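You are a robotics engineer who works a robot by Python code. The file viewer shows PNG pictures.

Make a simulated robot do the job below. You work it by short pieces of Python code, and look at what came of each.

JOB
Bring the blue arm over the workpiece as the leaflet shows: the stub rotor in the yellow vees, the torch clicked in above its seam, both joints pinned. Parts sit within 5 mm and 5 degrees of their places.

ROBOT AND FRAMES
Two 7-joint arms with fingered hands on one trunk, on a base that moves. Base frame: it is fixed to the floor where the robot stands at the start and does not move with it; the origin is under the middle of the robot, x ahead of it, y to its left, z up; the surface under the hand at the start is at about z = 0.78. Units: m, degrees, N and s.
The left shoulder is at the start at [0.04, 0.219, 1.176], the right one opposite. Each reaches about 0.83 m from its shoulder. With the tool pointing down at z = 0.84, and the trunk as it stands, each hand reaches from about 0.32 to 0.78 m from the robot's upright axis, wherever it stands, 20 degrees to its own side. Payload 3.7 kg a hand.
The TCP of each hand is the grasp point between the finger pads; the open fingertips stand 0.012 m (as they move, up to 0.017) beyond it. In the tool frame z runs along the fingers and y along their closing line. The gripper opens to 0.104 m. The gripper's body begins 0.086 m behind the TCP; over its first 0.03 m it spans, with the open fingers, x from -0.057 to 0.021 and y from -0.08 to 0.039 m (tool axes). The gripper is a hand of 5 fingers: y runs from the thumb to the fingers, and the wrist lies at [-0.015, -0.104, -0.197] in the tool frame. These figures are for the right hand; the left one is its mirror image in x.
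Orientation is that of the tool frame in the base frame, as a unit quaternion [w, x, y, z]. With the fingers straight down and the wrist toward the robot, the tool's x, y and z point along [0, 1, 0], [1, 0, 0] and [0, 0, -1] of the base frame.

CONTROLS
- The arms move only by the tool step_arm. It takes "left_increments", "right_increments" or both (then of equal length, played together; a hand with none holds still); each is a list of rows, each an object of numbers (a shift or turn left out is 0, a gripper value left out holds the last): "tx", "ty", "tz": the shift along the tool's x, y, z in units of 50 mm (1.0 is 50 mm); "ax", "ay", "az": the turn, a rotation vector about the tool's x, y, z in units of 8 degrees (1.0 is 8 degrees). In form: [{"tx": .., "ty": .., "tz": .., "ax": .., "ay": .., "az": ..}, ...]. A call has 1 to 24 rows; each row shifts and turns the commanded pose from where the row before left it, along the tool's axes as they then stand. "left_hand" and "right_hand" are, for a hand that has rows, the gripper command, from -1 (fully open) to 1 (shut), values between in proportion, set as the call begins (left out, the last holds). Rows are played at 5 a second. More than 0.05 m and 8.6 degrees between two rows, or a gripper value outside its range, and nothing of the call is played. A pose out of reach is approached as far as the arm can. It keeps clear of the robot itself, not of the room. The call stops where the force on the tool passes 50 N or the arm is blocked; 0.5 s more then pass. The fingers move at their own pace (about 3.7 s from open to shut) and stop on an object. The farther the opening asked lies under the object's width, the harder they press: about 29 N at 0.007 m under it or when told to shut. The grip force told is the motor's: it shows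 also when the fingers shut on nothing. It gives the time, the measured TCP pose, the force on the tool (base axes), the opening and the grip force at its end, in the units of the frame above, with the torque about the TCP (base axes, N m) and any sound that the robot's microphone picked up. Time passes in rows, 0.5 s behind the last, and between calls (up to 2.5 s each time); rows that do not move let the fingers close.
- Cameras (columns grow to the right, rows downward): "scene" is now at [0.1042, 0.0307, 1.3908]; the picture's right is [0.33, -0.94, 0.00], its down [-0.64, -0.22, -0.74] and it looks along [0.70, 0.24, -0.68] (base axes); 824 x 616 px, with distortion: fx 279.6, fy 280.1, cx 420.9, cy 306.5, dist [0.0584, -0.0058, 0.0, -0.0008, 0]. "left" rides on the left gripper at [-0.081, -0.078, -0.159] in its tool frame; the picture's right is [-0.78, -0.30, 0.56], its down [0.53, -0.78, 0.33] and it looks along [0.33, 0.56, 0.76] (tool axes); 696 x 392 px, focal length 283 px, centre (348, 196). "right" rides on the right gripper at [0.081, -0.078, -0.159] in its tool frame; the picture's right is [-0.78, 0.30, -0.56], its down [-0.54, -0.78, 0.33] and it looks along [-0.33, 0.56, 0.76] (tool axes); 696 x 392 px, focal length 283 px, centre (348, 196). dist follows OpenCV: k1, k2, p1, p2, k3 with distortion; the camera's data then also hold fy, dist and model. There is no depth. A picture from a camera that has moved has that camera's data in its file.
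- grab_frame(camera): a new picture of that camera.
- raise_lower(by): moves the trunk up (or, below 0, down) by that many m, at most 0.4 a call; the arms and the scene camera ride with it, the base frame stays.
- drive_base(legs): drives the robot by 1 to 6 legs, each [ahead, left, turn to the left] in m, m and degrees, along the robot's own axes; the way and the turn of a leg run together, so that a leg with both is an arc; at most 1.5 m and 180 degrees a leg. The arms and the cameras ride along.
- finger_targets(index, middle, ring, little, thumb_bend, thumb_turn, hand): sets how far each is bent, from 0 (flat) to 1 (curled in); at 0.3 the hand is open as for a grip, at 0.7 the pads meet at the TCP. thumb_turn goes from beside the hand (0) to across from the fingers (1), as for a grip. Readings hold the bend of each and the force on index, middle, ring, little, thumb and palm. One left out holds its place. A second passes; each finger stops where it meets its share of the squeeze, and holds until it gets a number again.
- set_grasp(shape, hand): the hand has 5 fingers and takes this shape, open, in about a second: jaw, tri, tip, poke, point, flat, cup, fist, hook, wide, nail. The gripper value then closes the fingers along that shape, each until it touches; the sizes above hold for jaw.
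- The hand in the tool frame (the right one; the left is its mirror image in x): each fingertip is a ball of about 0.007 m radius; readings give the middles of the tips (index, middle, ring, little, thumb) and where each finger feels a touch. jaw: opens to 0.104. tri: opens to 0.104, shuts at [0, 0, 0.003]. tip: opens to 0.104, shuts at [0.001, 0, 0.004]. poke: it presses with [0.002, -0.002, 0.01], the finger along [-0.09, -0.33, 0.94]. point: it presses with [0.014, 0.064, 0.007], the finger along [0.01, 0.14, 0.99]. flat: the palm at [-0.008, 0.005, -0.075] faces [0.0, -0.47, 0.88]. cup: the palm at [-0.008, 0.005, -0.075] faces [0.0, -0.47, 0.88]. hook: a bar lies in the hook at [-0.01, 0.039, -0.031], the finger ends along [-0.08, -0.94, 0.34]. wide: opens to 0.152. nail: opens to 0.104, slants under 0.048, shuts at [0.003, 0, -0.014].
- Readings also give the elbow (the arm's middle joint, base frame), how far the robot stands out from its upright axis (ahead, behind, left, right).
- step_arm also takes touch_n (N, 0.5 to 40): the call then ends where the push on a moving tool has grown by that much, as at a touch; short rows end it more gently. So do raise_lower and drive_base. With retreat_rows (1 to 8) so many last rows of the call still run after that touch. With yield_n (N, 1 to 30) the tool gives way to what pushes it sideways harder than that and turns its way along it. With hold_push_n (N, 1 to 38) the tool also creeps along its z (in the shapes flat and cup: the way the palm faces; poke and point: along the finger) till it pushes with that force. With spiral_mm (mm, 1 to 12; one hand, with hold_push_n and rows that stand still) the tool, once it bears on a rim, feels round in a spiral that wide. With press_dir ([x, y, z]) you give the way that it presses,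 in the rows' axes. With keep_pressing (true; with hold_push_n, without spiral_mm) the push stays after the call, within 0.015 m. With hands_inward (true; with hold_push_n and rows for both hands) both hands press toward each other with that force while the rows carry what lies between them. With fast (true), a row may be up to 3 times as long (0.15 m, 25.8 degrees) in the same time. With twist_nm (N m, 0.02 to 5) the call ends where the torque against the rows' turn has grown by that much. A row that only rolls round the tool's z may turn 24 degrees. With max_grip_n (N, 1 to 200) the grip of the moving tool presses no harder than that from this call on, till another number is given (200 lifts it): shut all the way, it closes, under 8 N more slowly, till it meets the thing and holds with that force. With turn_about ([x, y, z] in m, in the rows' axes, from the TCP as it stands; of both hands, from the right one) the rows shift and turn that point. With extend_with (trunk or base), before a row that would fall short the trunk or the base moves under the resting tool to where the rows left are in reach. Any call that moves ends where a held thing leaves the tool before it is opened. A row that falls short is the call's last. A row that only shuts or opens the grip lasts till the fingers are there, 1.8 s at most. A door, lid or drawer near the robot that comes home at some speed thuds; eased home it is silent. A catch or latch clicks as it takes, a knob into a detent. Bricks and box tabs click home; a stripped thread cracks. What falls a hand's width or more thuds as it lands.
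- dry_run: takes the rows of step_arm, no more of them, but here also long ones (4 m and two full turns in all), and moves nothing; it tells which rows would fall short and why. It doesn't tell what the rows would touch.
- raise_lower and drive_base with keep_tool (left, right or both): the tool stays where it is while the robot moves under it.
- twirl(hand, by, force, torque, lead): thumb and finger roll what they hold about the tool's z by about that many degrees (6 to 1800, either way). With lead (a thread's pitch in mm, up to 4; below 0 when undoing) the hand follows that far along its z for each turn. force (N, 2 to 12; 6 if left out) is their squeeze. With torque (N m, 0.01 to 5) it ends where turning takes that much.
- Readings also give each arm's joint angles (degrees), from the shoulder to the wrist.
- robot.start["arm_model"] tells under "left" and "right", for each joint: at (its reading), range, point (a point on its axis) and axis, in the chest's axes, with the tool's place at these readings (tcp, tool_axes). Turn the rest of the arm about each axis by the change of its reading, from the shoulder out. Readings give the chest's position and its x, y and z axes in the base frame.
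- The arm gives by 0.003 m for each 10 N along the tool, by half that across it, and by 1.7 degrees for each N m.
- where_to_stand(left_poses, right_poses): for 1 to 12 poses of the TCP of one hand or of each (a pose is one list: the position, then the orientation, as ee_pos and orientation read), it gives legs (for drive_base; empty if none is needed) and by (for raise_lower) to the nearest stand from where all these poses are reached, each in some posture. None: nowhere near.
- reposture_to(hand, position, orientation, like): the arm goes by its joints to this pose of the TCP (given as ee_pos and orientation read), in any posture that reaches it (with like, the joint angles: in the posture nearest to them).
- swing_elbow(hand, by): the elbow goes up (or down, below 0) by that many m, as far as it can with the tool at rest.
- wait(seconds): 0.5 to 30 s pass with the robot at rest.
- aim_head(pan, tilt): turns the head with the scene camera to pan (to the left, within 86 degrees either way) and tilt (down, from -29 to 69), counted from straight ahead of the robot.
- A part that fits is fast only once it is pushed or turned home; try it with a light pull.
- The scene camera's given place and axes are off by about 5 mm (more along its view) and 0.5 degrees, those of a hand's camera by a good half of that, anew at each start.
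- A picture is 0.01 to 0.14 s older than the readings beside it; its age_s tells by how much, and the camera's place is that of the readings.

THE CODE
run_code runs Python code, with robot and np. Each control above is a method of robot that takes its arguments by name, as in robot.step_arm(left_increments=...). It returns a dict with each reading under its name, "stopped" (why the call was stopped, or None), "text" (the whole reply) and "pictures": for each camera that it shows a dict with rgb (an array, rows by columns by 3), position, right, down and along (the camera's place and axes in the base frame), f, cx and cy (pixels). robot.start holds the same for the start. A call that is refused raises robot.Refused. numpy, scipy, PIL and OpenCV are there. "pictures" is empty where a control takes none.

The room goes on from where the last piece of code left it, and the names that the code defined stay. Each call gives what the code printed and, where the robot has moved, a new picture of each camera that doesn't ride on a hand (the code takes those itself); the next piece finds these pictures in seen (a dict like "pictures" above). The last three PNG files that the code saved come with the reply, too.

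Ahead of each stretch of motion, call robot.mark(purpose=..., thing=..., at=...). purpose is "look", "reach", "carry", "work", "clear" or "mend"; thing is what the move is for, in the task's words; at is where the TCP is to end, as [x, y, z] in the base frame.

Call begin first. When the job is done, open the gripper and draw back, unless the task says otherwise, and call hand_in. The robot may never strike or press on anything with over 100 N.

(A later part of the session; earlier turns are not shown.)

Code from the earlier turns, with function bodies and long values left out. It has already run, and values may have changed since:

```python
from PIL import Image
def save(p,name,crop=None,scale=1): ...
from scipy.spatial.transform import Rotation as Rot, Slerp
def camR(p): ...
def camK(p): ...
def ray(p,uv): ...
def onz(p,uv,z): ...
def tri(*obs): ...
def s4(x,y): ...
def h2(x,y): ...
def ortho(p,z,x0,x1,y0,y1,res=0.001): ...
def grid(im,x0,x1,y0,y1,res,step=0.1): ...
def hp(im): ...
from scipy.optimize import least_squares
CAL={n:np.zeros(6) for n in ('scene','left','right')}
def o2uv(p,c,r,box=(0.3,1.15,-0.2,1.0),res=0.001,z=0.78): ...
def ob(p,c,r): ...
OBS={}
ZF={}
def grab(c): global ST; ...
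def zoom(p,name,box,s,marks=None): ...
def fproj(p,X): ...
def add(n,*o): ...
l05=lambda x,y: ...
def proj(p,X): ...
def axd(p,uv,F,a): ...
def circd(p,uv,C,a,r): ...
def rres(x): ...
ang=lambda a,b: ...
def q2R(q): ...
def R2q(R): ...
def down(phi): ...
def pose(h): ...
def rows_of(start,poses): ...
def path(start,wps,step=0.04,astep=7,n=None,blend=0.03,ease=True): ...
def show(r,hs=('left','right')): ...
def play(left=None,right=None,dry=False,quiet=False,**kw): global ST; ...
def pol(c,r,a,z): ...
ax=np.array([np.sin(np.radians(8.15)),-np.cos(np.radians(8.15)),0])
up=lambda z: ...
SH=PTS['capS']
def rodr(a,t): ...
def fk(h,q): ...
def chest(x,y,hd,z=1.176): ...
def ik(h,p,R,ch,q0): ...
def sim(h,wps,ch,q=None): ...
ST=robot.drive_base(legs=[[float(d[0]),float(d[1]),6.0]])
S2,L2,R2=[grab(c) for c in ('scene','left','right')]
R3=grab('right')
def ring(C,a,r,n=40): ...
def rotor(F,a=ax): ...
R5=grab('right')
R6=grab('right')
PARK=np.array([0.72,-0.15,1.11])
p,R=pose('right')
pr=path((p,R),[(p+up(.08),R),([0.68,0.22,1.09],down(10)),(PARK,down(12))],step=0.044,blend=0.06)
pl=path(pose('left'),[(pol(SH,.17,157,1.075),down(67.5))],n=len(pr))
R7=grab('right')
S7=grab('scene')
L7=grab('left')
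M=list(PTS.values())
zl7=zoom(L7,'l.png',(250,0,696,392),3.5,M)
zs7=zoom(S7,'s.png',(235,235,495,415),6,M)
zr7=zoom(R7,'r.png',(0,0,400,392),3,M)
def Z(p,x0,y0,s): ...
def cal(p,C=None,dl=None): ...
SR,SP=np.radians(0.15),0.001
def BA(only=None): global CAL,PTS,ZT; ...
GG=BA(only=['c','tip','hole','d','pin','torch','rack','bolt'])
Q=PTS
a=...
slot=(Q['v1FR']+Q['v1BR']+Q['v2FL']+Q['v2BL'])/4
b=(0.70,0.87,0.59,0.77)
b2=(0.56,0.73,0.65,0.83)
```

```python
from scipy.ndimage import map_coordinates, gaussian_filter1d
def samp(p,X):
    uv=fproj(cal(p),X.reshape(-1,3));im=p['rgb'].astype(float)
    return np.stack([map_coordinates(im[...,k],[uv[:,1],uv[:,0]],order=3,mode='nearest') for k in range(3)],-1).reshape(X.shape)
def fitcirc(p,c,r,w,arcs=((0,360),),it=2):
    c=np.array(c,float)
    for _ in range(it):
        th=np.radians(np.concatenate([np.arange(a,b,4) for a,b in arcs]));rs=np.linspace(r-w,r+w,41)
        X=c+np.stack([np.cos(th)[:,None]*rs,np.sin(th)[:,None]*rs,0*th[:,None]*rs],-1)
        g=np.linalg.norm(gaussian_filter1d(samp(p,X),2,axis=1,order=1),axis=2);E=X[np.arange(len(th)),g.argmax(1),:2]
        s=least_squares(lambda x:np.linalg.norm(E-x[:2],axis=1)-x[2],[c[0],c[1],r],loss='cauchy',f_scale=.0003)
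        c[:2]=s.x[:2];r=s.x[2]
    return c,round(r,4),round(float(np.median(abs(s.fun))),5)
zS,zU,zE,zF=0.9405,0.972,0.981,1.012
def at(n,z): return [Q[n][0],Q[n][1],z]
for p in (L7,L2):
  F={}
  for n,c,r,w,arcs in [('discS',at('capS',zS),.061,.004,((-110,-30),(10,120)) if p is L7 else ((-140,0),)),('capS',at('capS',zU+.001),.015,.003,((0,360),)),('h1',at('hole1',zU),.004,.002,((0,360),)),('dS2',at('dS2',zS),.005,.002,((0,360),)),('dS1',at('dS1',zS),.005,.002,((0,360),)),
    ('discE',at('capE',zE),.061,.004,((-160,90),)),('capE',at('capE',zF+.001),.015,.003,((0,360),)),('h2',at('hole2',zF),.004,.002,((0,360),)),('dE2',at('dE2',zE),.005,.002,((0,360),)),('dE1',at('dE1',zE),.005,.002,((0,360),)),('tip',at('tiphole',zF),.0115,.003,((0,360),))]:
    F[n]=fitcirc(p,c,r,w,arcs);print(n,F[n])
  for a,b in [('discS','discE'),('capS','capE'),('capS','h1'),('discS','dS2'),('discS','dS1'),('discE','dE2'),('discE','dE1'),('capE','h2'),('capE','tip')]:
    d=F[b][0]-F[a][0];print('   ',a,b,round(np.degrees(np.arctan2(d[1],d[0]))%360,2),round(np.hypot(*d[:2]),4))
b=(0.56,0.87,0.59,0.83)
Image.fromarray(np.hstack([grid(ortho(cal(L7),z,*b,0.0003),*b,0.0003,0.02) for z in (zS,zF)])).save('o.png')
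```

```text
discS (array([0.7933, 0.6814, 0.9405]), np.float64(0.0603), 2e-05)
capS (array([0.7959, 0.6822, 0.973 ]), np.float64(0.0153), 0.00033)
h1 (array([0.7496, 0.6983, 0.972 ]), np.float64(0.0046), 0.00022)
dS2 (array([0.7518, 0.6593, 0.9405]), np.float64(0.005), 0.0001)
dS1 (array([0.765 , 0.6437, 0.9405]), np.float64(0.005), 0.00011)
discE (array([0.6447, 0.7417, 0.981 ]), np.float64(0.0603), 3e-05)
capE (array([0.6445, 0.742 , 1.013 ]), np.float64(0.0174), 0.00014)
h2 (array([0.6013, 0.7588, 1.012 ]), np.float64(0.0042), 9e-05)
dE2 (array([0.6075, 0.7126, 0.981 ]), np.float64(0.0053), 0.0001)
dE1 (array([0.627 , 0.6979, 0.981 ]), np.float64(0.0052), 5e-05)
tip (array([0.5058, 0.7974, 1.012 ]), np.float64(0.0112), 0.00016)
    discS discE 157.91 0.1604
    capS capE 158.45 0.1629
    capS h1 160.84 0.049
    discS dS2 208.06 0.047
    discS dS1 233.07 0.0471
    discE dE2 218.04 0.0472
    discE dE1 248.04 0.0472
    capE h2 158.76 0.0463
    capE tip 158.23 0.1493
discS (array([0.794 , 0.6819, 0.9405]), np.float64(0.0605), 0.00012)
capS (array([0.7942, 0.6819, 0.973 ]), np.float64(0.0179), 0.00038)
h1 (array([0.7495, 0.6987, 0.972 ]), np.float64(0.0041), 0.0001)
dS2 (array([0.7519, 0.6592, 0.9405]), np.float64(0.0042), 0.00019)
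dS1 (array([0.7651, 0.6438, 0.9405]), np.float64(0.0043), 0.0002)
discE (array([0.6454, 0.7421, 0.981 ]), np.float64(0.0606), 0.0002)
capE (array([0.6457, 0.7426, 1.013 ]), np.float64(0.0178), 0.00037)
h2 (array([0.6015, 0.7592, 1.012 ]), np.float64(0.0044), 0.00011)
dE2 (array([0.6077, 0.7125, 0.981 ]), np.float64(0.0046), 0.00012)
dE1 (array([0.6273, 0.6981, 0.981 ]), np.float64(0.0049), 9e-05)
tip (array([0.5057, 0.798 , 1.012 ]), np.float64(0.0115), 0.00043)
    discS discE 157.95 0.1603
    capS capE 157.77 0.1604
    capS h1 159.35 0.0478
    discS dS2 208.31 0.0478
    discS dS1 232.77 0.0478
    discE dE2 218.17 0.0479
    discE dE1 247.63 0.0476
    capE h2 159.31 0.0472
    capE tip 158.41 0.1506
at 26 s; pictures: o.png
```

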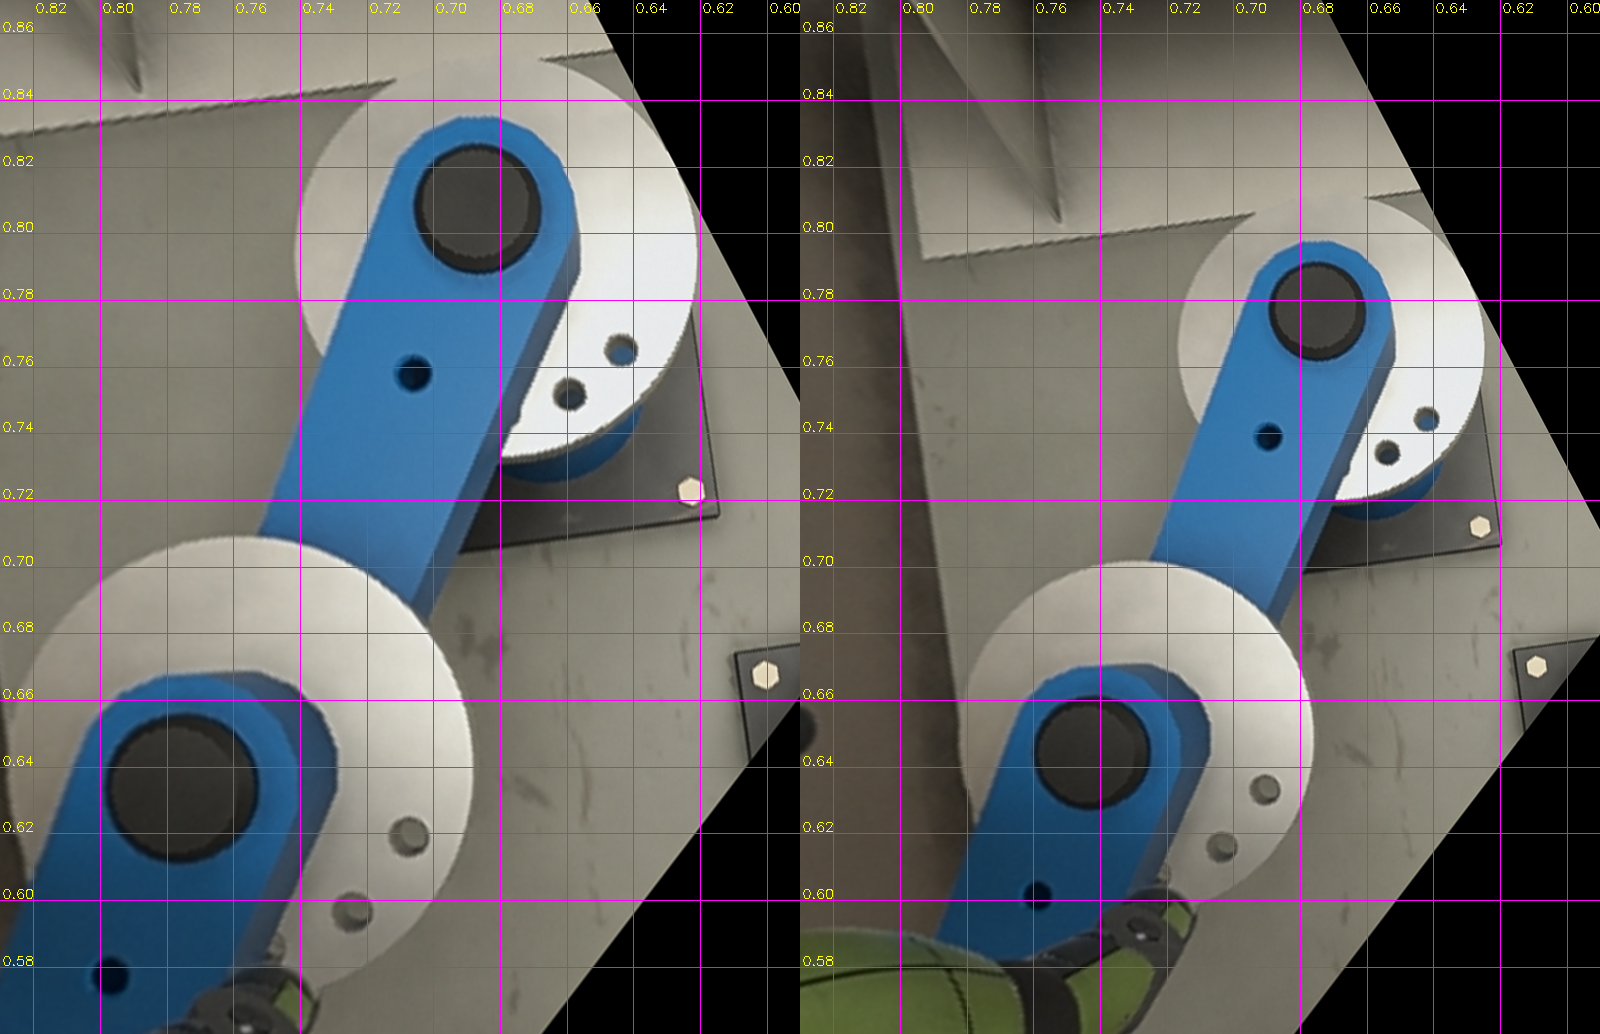

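```python
SH=np.array([0.7935,0.6816,0.972])
g=pol(SH,.171,158,.999)
robot.mark(purpose="reach",thing="blue arm",at=g.tolist())
play(left=path(pose('left'),[(g+up(.035),down(68.2)),(g,down(68.2))],step=0.026),left_hand=-0.25)
play(left=[pose('left')]*3,left_hand=1.0,max_grip_n=16)
L8=grab('left');zl=zoom(L8,'l.png',(200,0,696,392),3,list(PTS.values()))
```

```text
stopped: None t 27.5
left [0.6356, 0.7459, 0.9973] yaw 68.6 z [-0.002  0.    -1.   ] F [0.3, -0.5, -0.2] T [0.0, -0.01, -0.02] gap 0.0655 grip 0.0 [0.0, 0.0, 0.0, 0.1, 0.0, 0.0] 
  J [67.0, 56.9, -53.7, 93.3, 40.6, -100.8, 76.1] elbow [0.3061, 0.72, 1.1139] 
  tips [[-0.0066, 0.0399, 0.0039], [0.0107, 0.041, 0.0046], [0.0275, 0.0403, 0.0002], [0.0419, 0.0419, -0.0117], [0.0, -0.04, 0.0029]]
{"left joints allow a turn about the tool's z of": [150.0, -100.0]} chest [0.213, 0.2035, 1.1759]
stopped: None t 29.4
left [0.6356, 0.7459, 0.9974] yaw 68.4 z [-0.002  0.    -1.   ] F [-0.4, -0.4, -0.5] T [-0.02, 0.05, -0.09] gap 0.0419 grip 16.4 [7.9, 4.2, 1.7, 1.3, 15.5, 0.0] 
  J [67.0, 57.0, -53.7, 93.3, 40.6, -100.8, 75.9] elbow [0.3061, 0.72, 1.1139] 
  tips [[-0.0058, 0.0277, 0.0032], [0.0111, 0.027, 0.0047], [0.0274, 0.0255, 0.0002], [0.0428, 0.0256, -0.0119], [-0.0001, -0.0342, 0.0029]]
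{'left_mean force': [-0.15, 0.27, 0.24], 'left_touch': [[-0.0056, 0.0221, 0.0041], [0.0116, 0.0225, 0.0041], [0.0275, 0.0206, -0.0001], [0.0423, 0.0209, -0.0116], [-0.0005, -0.0296, 0.0035]], 'right_mean force': [0.04, -0.18, 0.01], "left joints allow a turn about the tool's z of": [150.0, -100.0]} chest [0.2129, 0.2035, 1.1759]
at 29 s; pictures: scene, l.png
```

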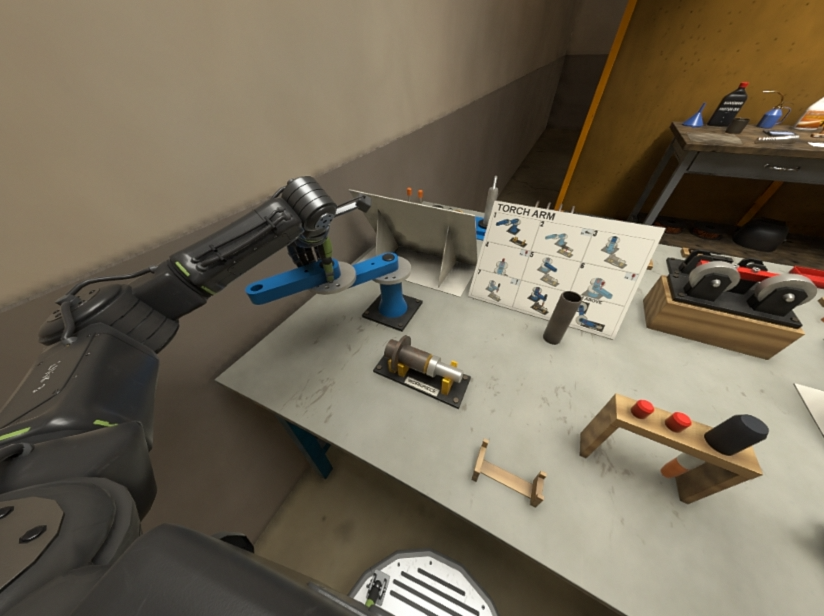

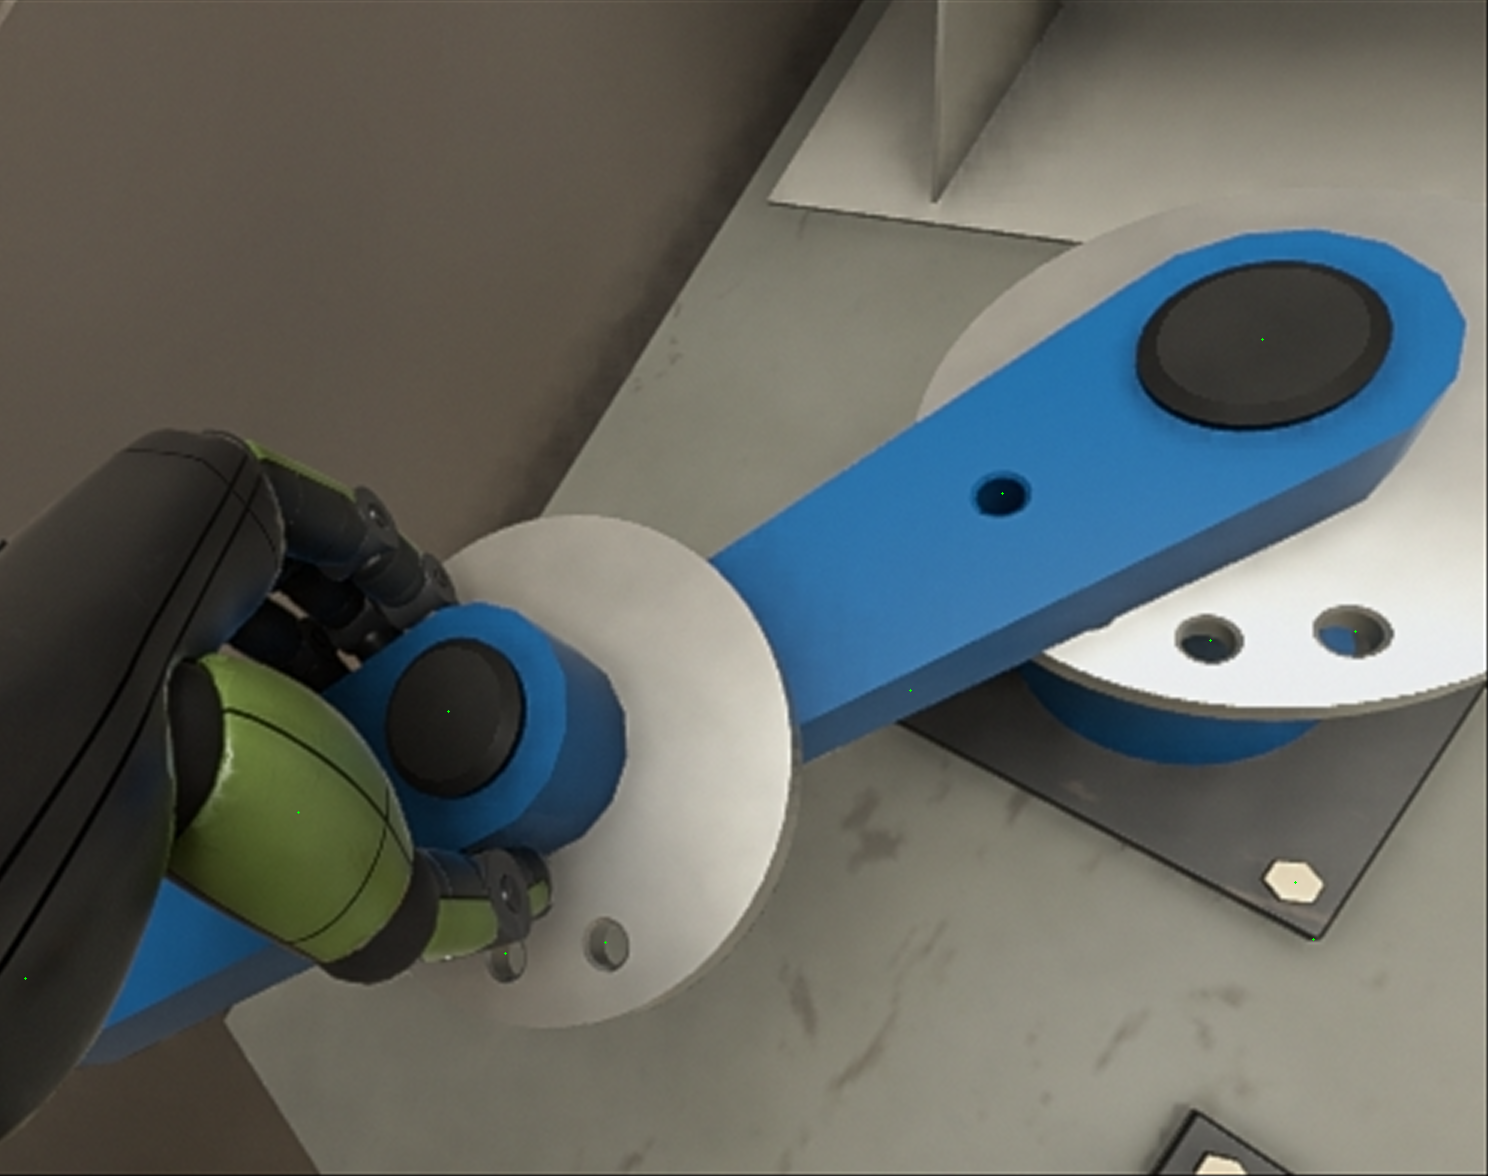

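```python
def arc(start,c,deg,n):
    w=np.ones(n)
    if n>=5: w[0]=.4;w[1]=.8;w[-1]=.3;w[-2]=.7
    out=[]
    for a in np.cumsum(w)/w.sum()*deg:
        Zr=Rot.from_euler('z',a,degrees=True);c3=np.array([c[0],c[1],0]);out.append((c3+Zr.apply(start[0]-c3),Zr*start[1]))
    return out
c=fitcirc(L8,at('capE',zE),.0603,.003,((-120,60),));d=c[0]-SH;a0=np.degrees(np.arctan2(d[1],d[0]));print(c,a0)
pp=arc(pose('left'),SH,208-a0,12)
robot.mark(purpose="work",thing="blue arm (upper link)",at=pp[-1][0].tolist())
play(left=pp)
L9=grab('left');S9=grab('scene')
def armpts(a1,a2):
    E=pol(SH,.1602,a1,zE)
    return np.vstack([ring(pol(SH,0,0,zS),[0,0,1],.0603,60),ring(E,[0,0,1],.0603,60),ring(pol(SH,.047,a1,zU),[0,0,1],.0045,12),ring(pol(E,.047,a2,zF),[0,0,1],.0045,12),ring(pol(E,.15,a2,zF),[0,0,1],.0113,20),ring(pol(E,0,0,zF+.001),[0,0,1],.0175,20),ring(pol(SH,0,0,zU+.001),[0,0,1],.0175,20)])
FIX=[v for k,v in PTS.items() if k[:2] in('cb','bo','dS','fo','co','ra')]
M=np.vstack([armpts(208,208),FIX])
zl9=zoom(L9,'l.png',(200,0,696,392),3,M);zs9=zoom(S9,'s.png',(235,235,495,415),6,M)
```

```text
(array([0.6444, 0.7413, 0.981 ]), np.float64(0.0603), 2e-05) 158.16975992980267
stopped: None t 32.1
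left [0.6424, 0.6047, 0.997] yaw 118.6 z [-0.003  0.005 -1.   ] F [-3.8, -0.7, 0.3] T [-0.11, -0.08, -0.03] gap 0.0419 grip 16.3 [8.2, 4.5, 2.5, 1.4, 15.9, 0.1] 
  J [102.2, 33.6, -105.7, 82.0, 82.5, -115.1, 148.1] elbow [0.4206, 0.6434, 1.2286] 
  tips [[-0.0045, 0.0261, 0.0038], [0.0111, 0.027, 0.0047], [0.0274, 0.0255, 0.0002], [0.0428, 0.0256, -0.0119], [0.0009, -0.0333, 0.003]]
{'left_touch': [[-0.005, 0.0221, 0.0045], [0.0113, 0.0219, 0.004], [0.0271, 0.0211, 0.0004], [0.0437, 0.0216, -0.0121], [0.001, -0.0291, 0.0031]], "left joints allow a turn about the tool's z of": [290.0, -40.0]} chest [0.2134, 0.2029, 1.1747]
at 32 s; pictures: scene, l.png, s.png
```

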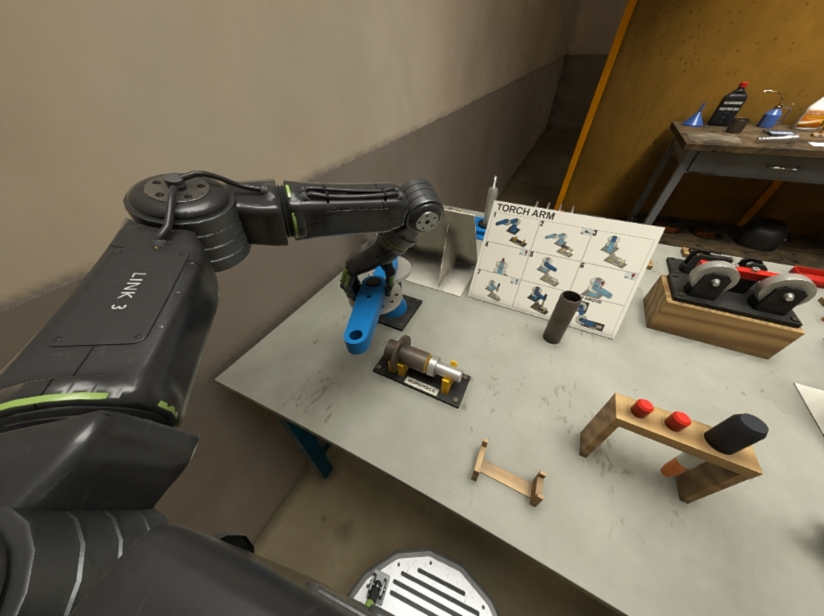

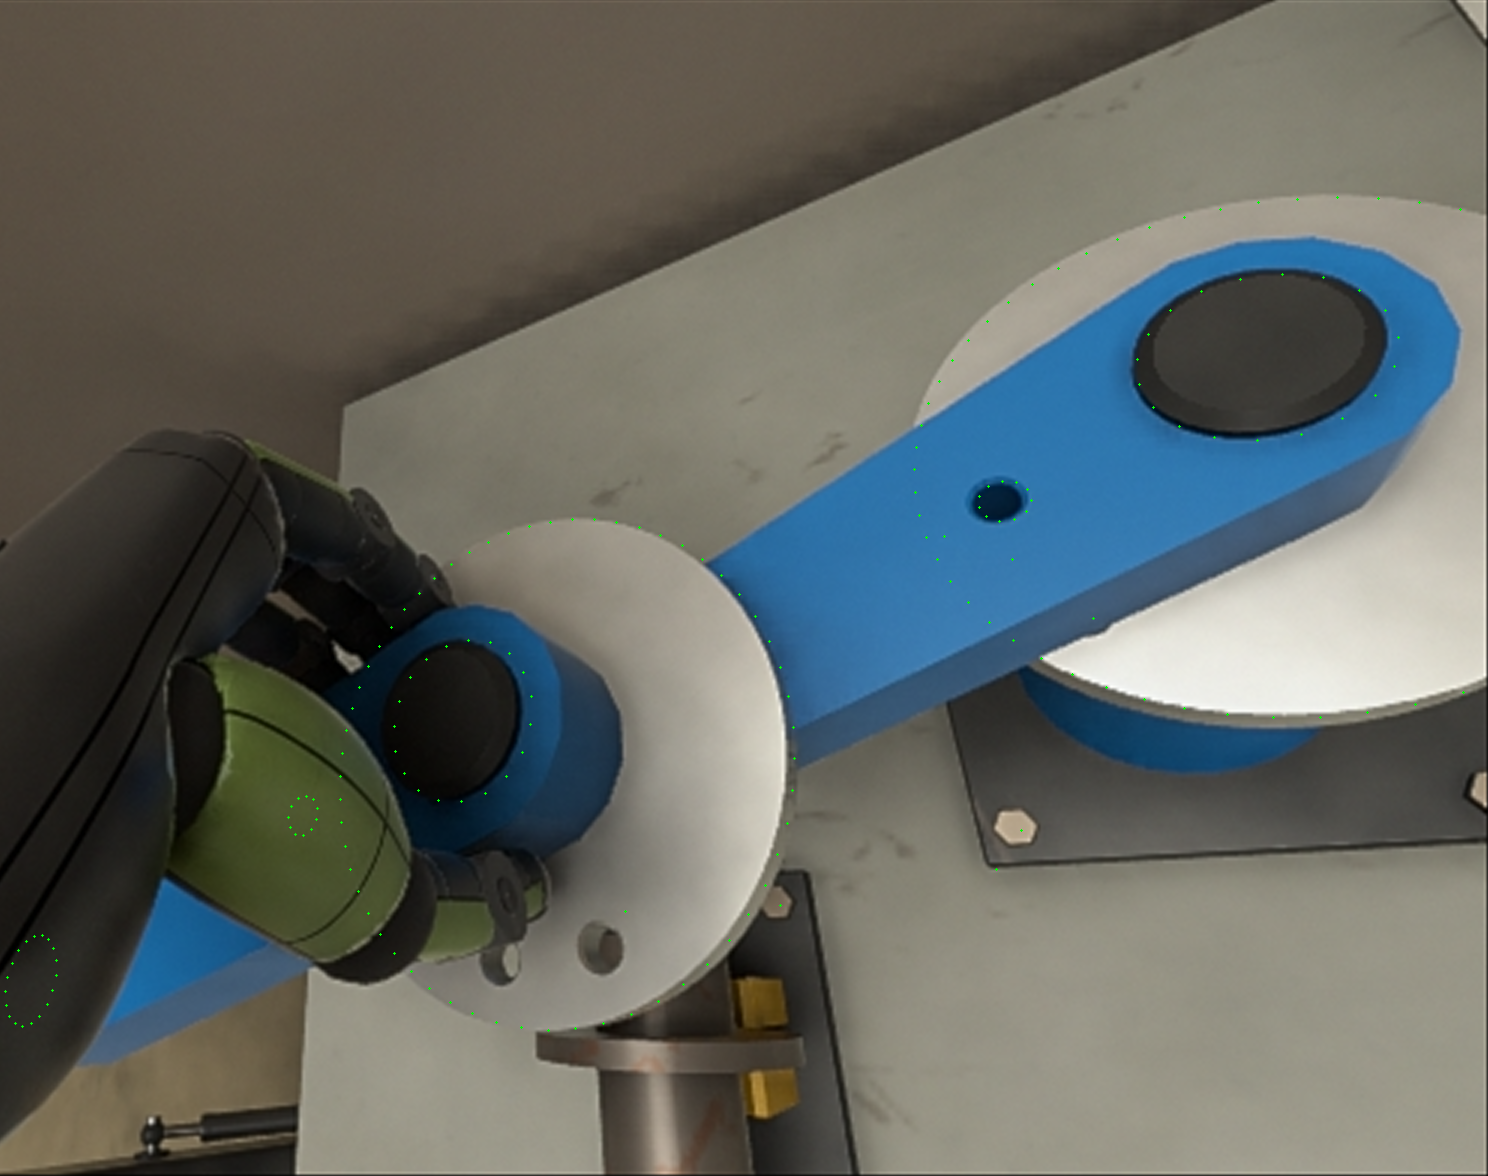

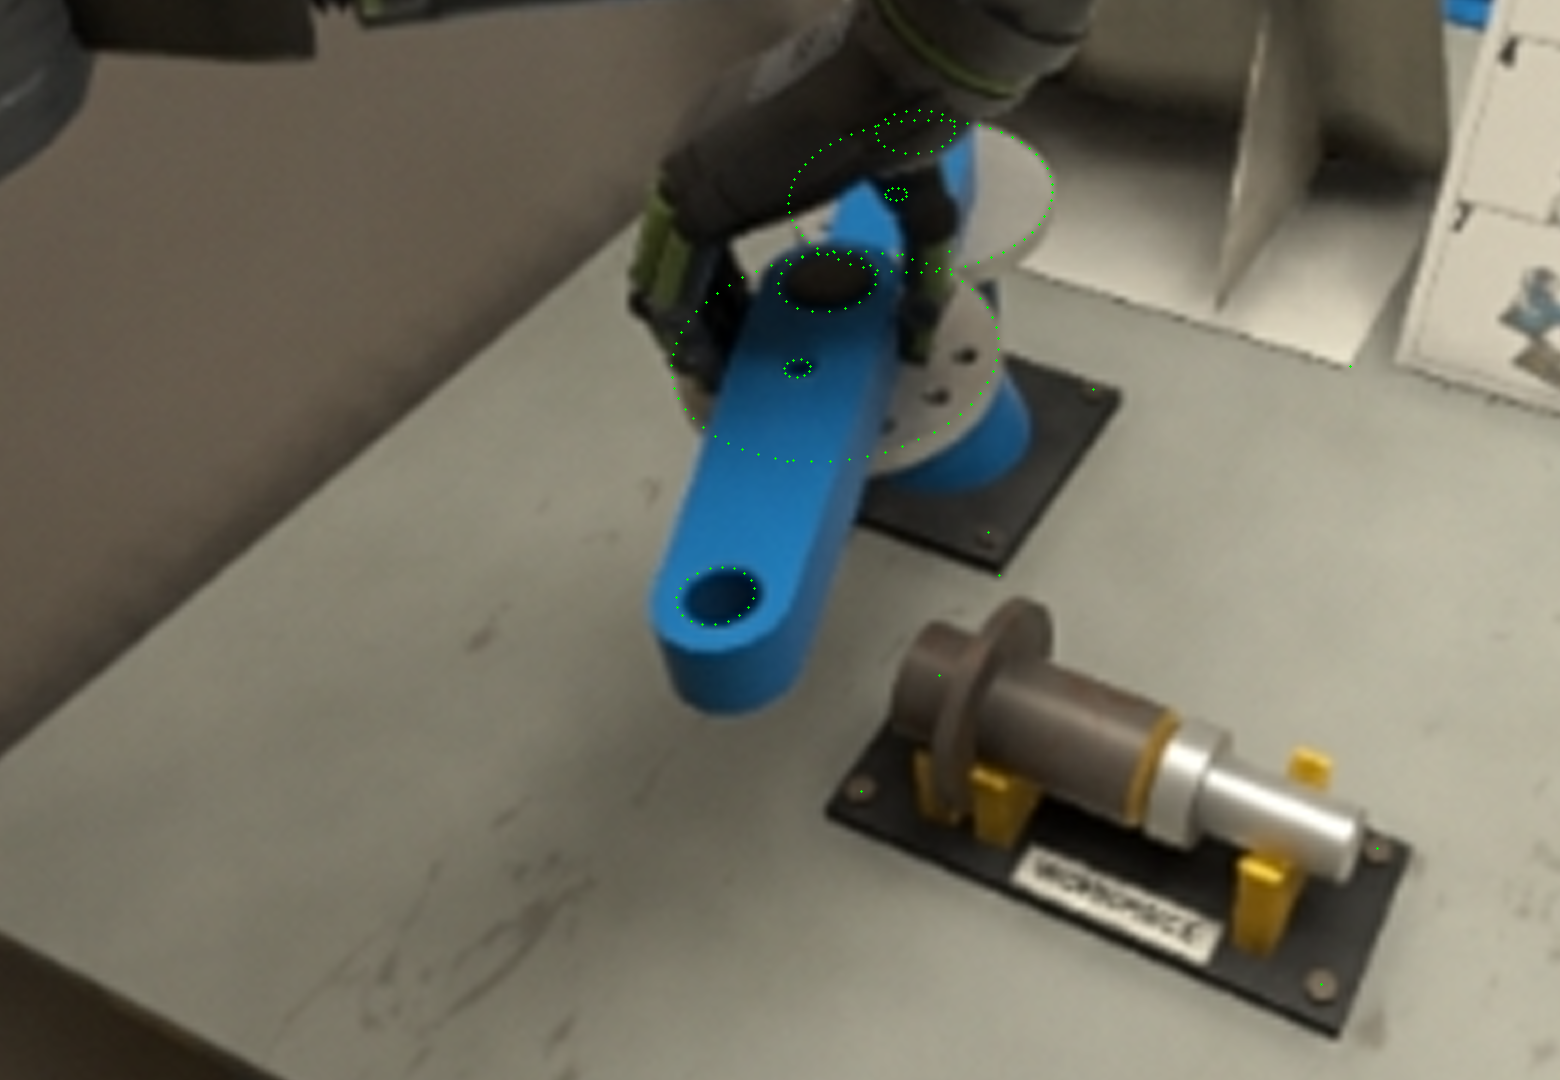

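```python
P1=np.array([PTS['pin1'][0],PTS['pin1'][1],0.955]);H1=pol(SH,.047,208,zU)
p,R=pose('left')
wp=[(p+up(.06),down(114)),([0.66,0.35,1.075],down(50)),(P1+up(.085),down(-8)),(P1+up(.05),down(-8))]
play(left=wp+[(P1,down(-8)),(P1+up(.09),down(-8)),(H1+up(.085),down(15)),(H1+up(.015),down(15))],dry=True)
robot.mark(purpose="clear",thing="blue arm",at=(p+up(.05)).tolist())
ST=robot.set_grasp(shape='tri',hand='left');show(ST,['left'])
```

```text
every row is in reach
left fingertips at the last pose, as now bent (base frame): [[0.78, 0.66, 0.985], [0.777, 0.676, 0.985], [0.771, 0.692, 0.988], [0.767, 0.707, 1.0], [0.72, 0.651, 0.986]]
stopped: None t 33.0
left [0.644, 0.6041, 0.9984] yaw 118.4 z [-0.001  0.004 -1.   ] F [0.5, -1.1, 0.9] T [0.0, 0.0, 0.04] gap 0.1009 grip 0.0 [0.1, 0.0, 0.0, 0.0, 1.0, 0.0] 
  J [102.3, 33.6, -105.5, 81.9, 82.3, -115.1, 147.8] elbow [0.4206, 0.6434, 1.2286] 
  tips [[-0.0082, 0.0573, 0.003], [0.0096, 0.0588, 0.0051], [0.0243, -0.0078, -0.0506], [0.0361, -0.0087, -0.0571], [0.0, -0.0588, 0.0015]]
{'left_touch': [None, None, None, None, [-0.0003, -0.0438, -0.0144]]} chest [0.2149, 0.2024, 1.1747]
at 33 s; pictures: scene
```

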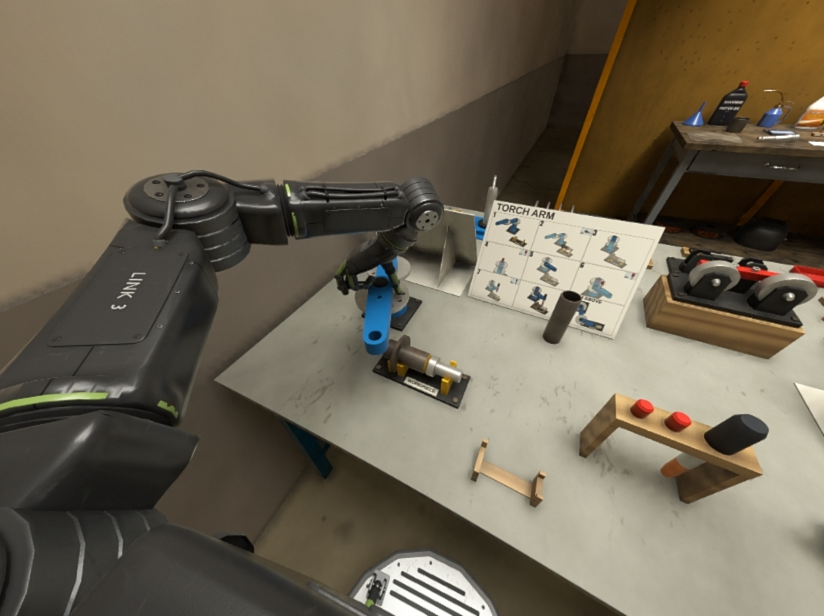

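```python
L10=grab('left');S10=grab('scene')
M=np.vstack([armpts(208,208),FIX])
zl9=zoom(L10,'l.png',(200,0,696,392),3,M);zs9=zoom(S10,'s.png',(235,235,495,415),6,M)
```

```text
at 33 s; pictures: l.png, s.png
```

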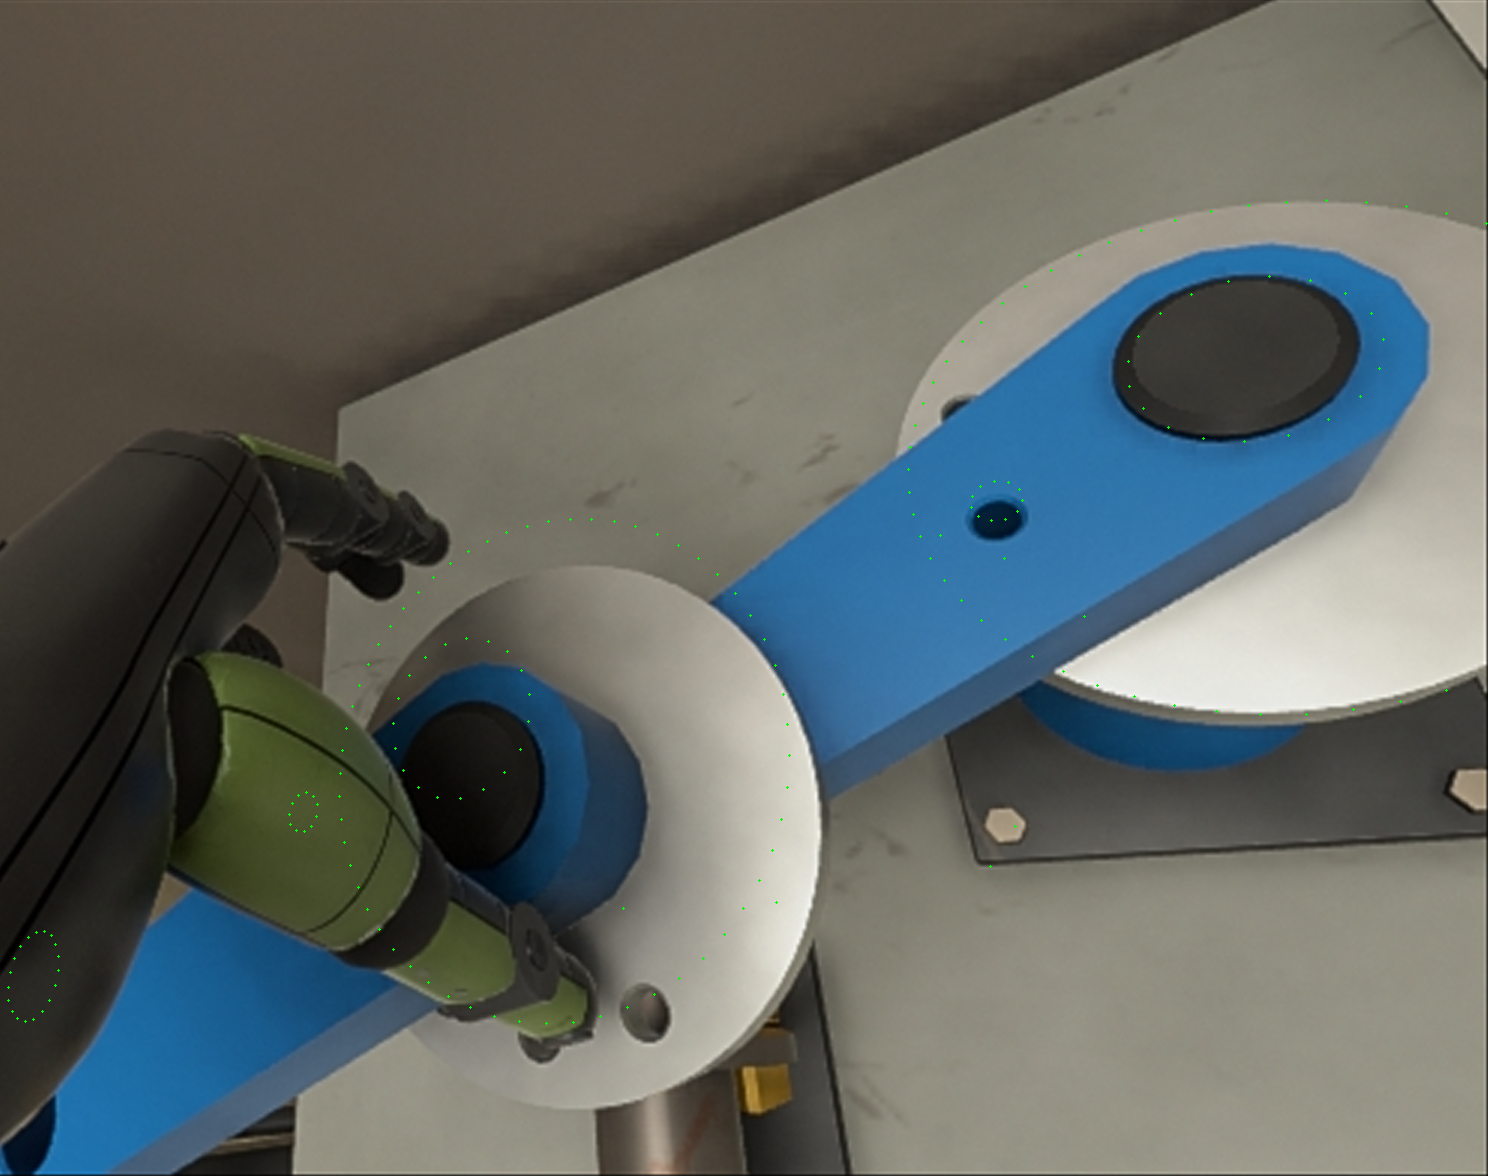

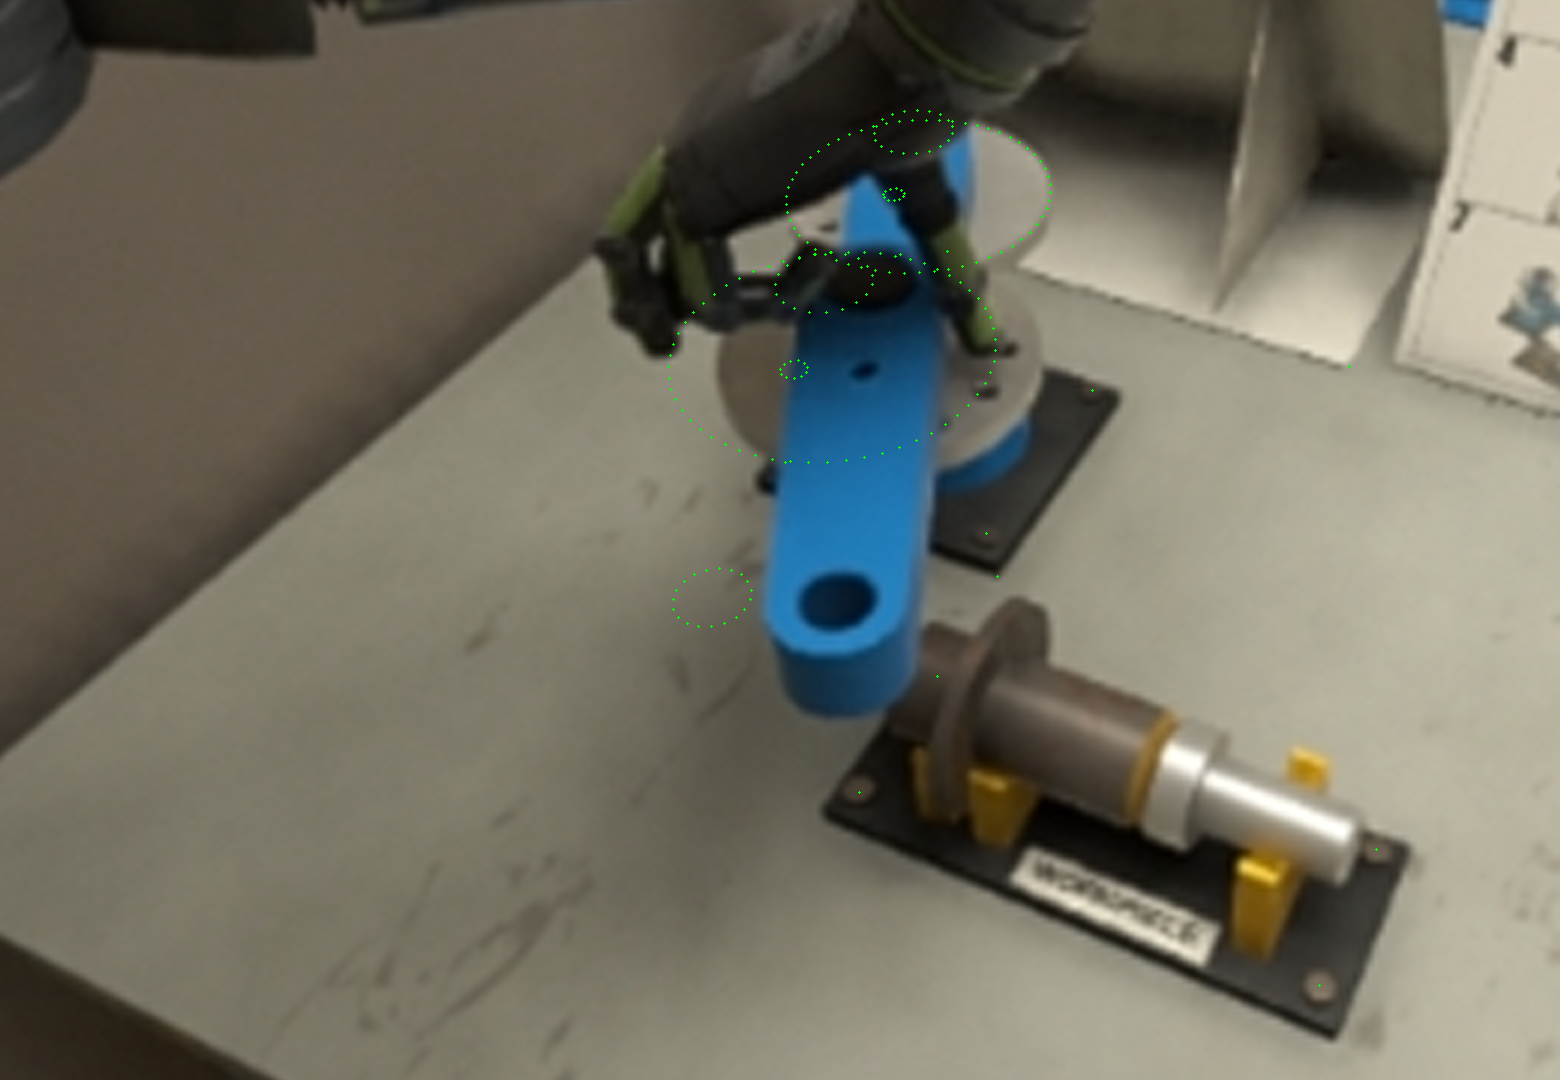

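```python
robot.mark(purpose="mend",thing="blue arm (upper link)",at=pose('left')[0].tolist())
play(left=[pose('left')]*4,left_hand=1.0,max_grip_n=10)
def ang1(p):
    c=fitcirc(p,pol(SH,.16,A1,zE),.0603,.008,((-60,40),(60,110)),it=3);s=fitcirc(p,pol(SH,0,0,zS),.0603,.003,((70,160),(255,300)))
    d=c[0]-s[0];d2=c[0]-SH;print(c,s);return np.degrees(np.arctan2(d[1],d[0]))%360,np.degrees(np.arctan2(d2[1],d2[0]))%360
L10=grab('left');S10=grab('scene');A1=209;print(ang1(L10),ang1(L9))
zl9=zoom(L10,'l.png',(200,0,696,392),3,M);zs9=zoom(S10,'s.png',(235,235,495,415),6,M)
```

```text
stopped: None t 37.6
left [0.6436, 0.6043, 0.9978] yaw 118.5 z [-0.006  0.007 -1.   ] F [-0.6, -1.1, 1.5] T [0.11, 0.02, 0.02] gap 0.0458 grip 9.4 [6.8, 5.3, 0.1, 0.0, 12.1, 0.1] 
  J [102.1, 33.4, -105.5, 81.8, 82.2, -115.3, 147.8] elbow [0.423, 0.6461, 1.2274] 
  tips [[-0.0094, 0.01, 0.0037], [0.008, 0.008, 0.004], [0.0241, -0.0072, -0.0628], [0.0352, -0.0066, -0.0689], [-0.0001, -0.0537, 0.0027]]
{'left_mean force': [-0.14, -0.19, 0.57], 'left_touch': [[-0.0099, 0.0059, 0.0047], [0.0086, 0.0028, 0.0039], None, None, [-0.0006, -0.0468, -0.0147]], 'right_mean force': [0.06, -0.1, 0.05], "left joints allow a turn about the tool's z of": [290.0, -40.0]} chest [0.2136, 0.2021, 1.1738]
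(array([0.6561, 0.6052, 0.981 ]), np.float64(0.065), 0.00392) (array([0.7911, 0.6822, 0.9405]), np.float64(0.0602), 4e-05)
(array([0.6496, 0.6061, 0.981 ]), np.float64(0.0612), 1e-05) (array([0.7924, 0.6826, 0.9405]), np.float64(0.0606), 7e-05)
(np.float64(209.69388845172026), np.float64(209.08273158715815)) (np.float64(208.17686172152085), np.float64(207.68516075791376))
at 38 s; pictures: scene, l.png, s.png
```

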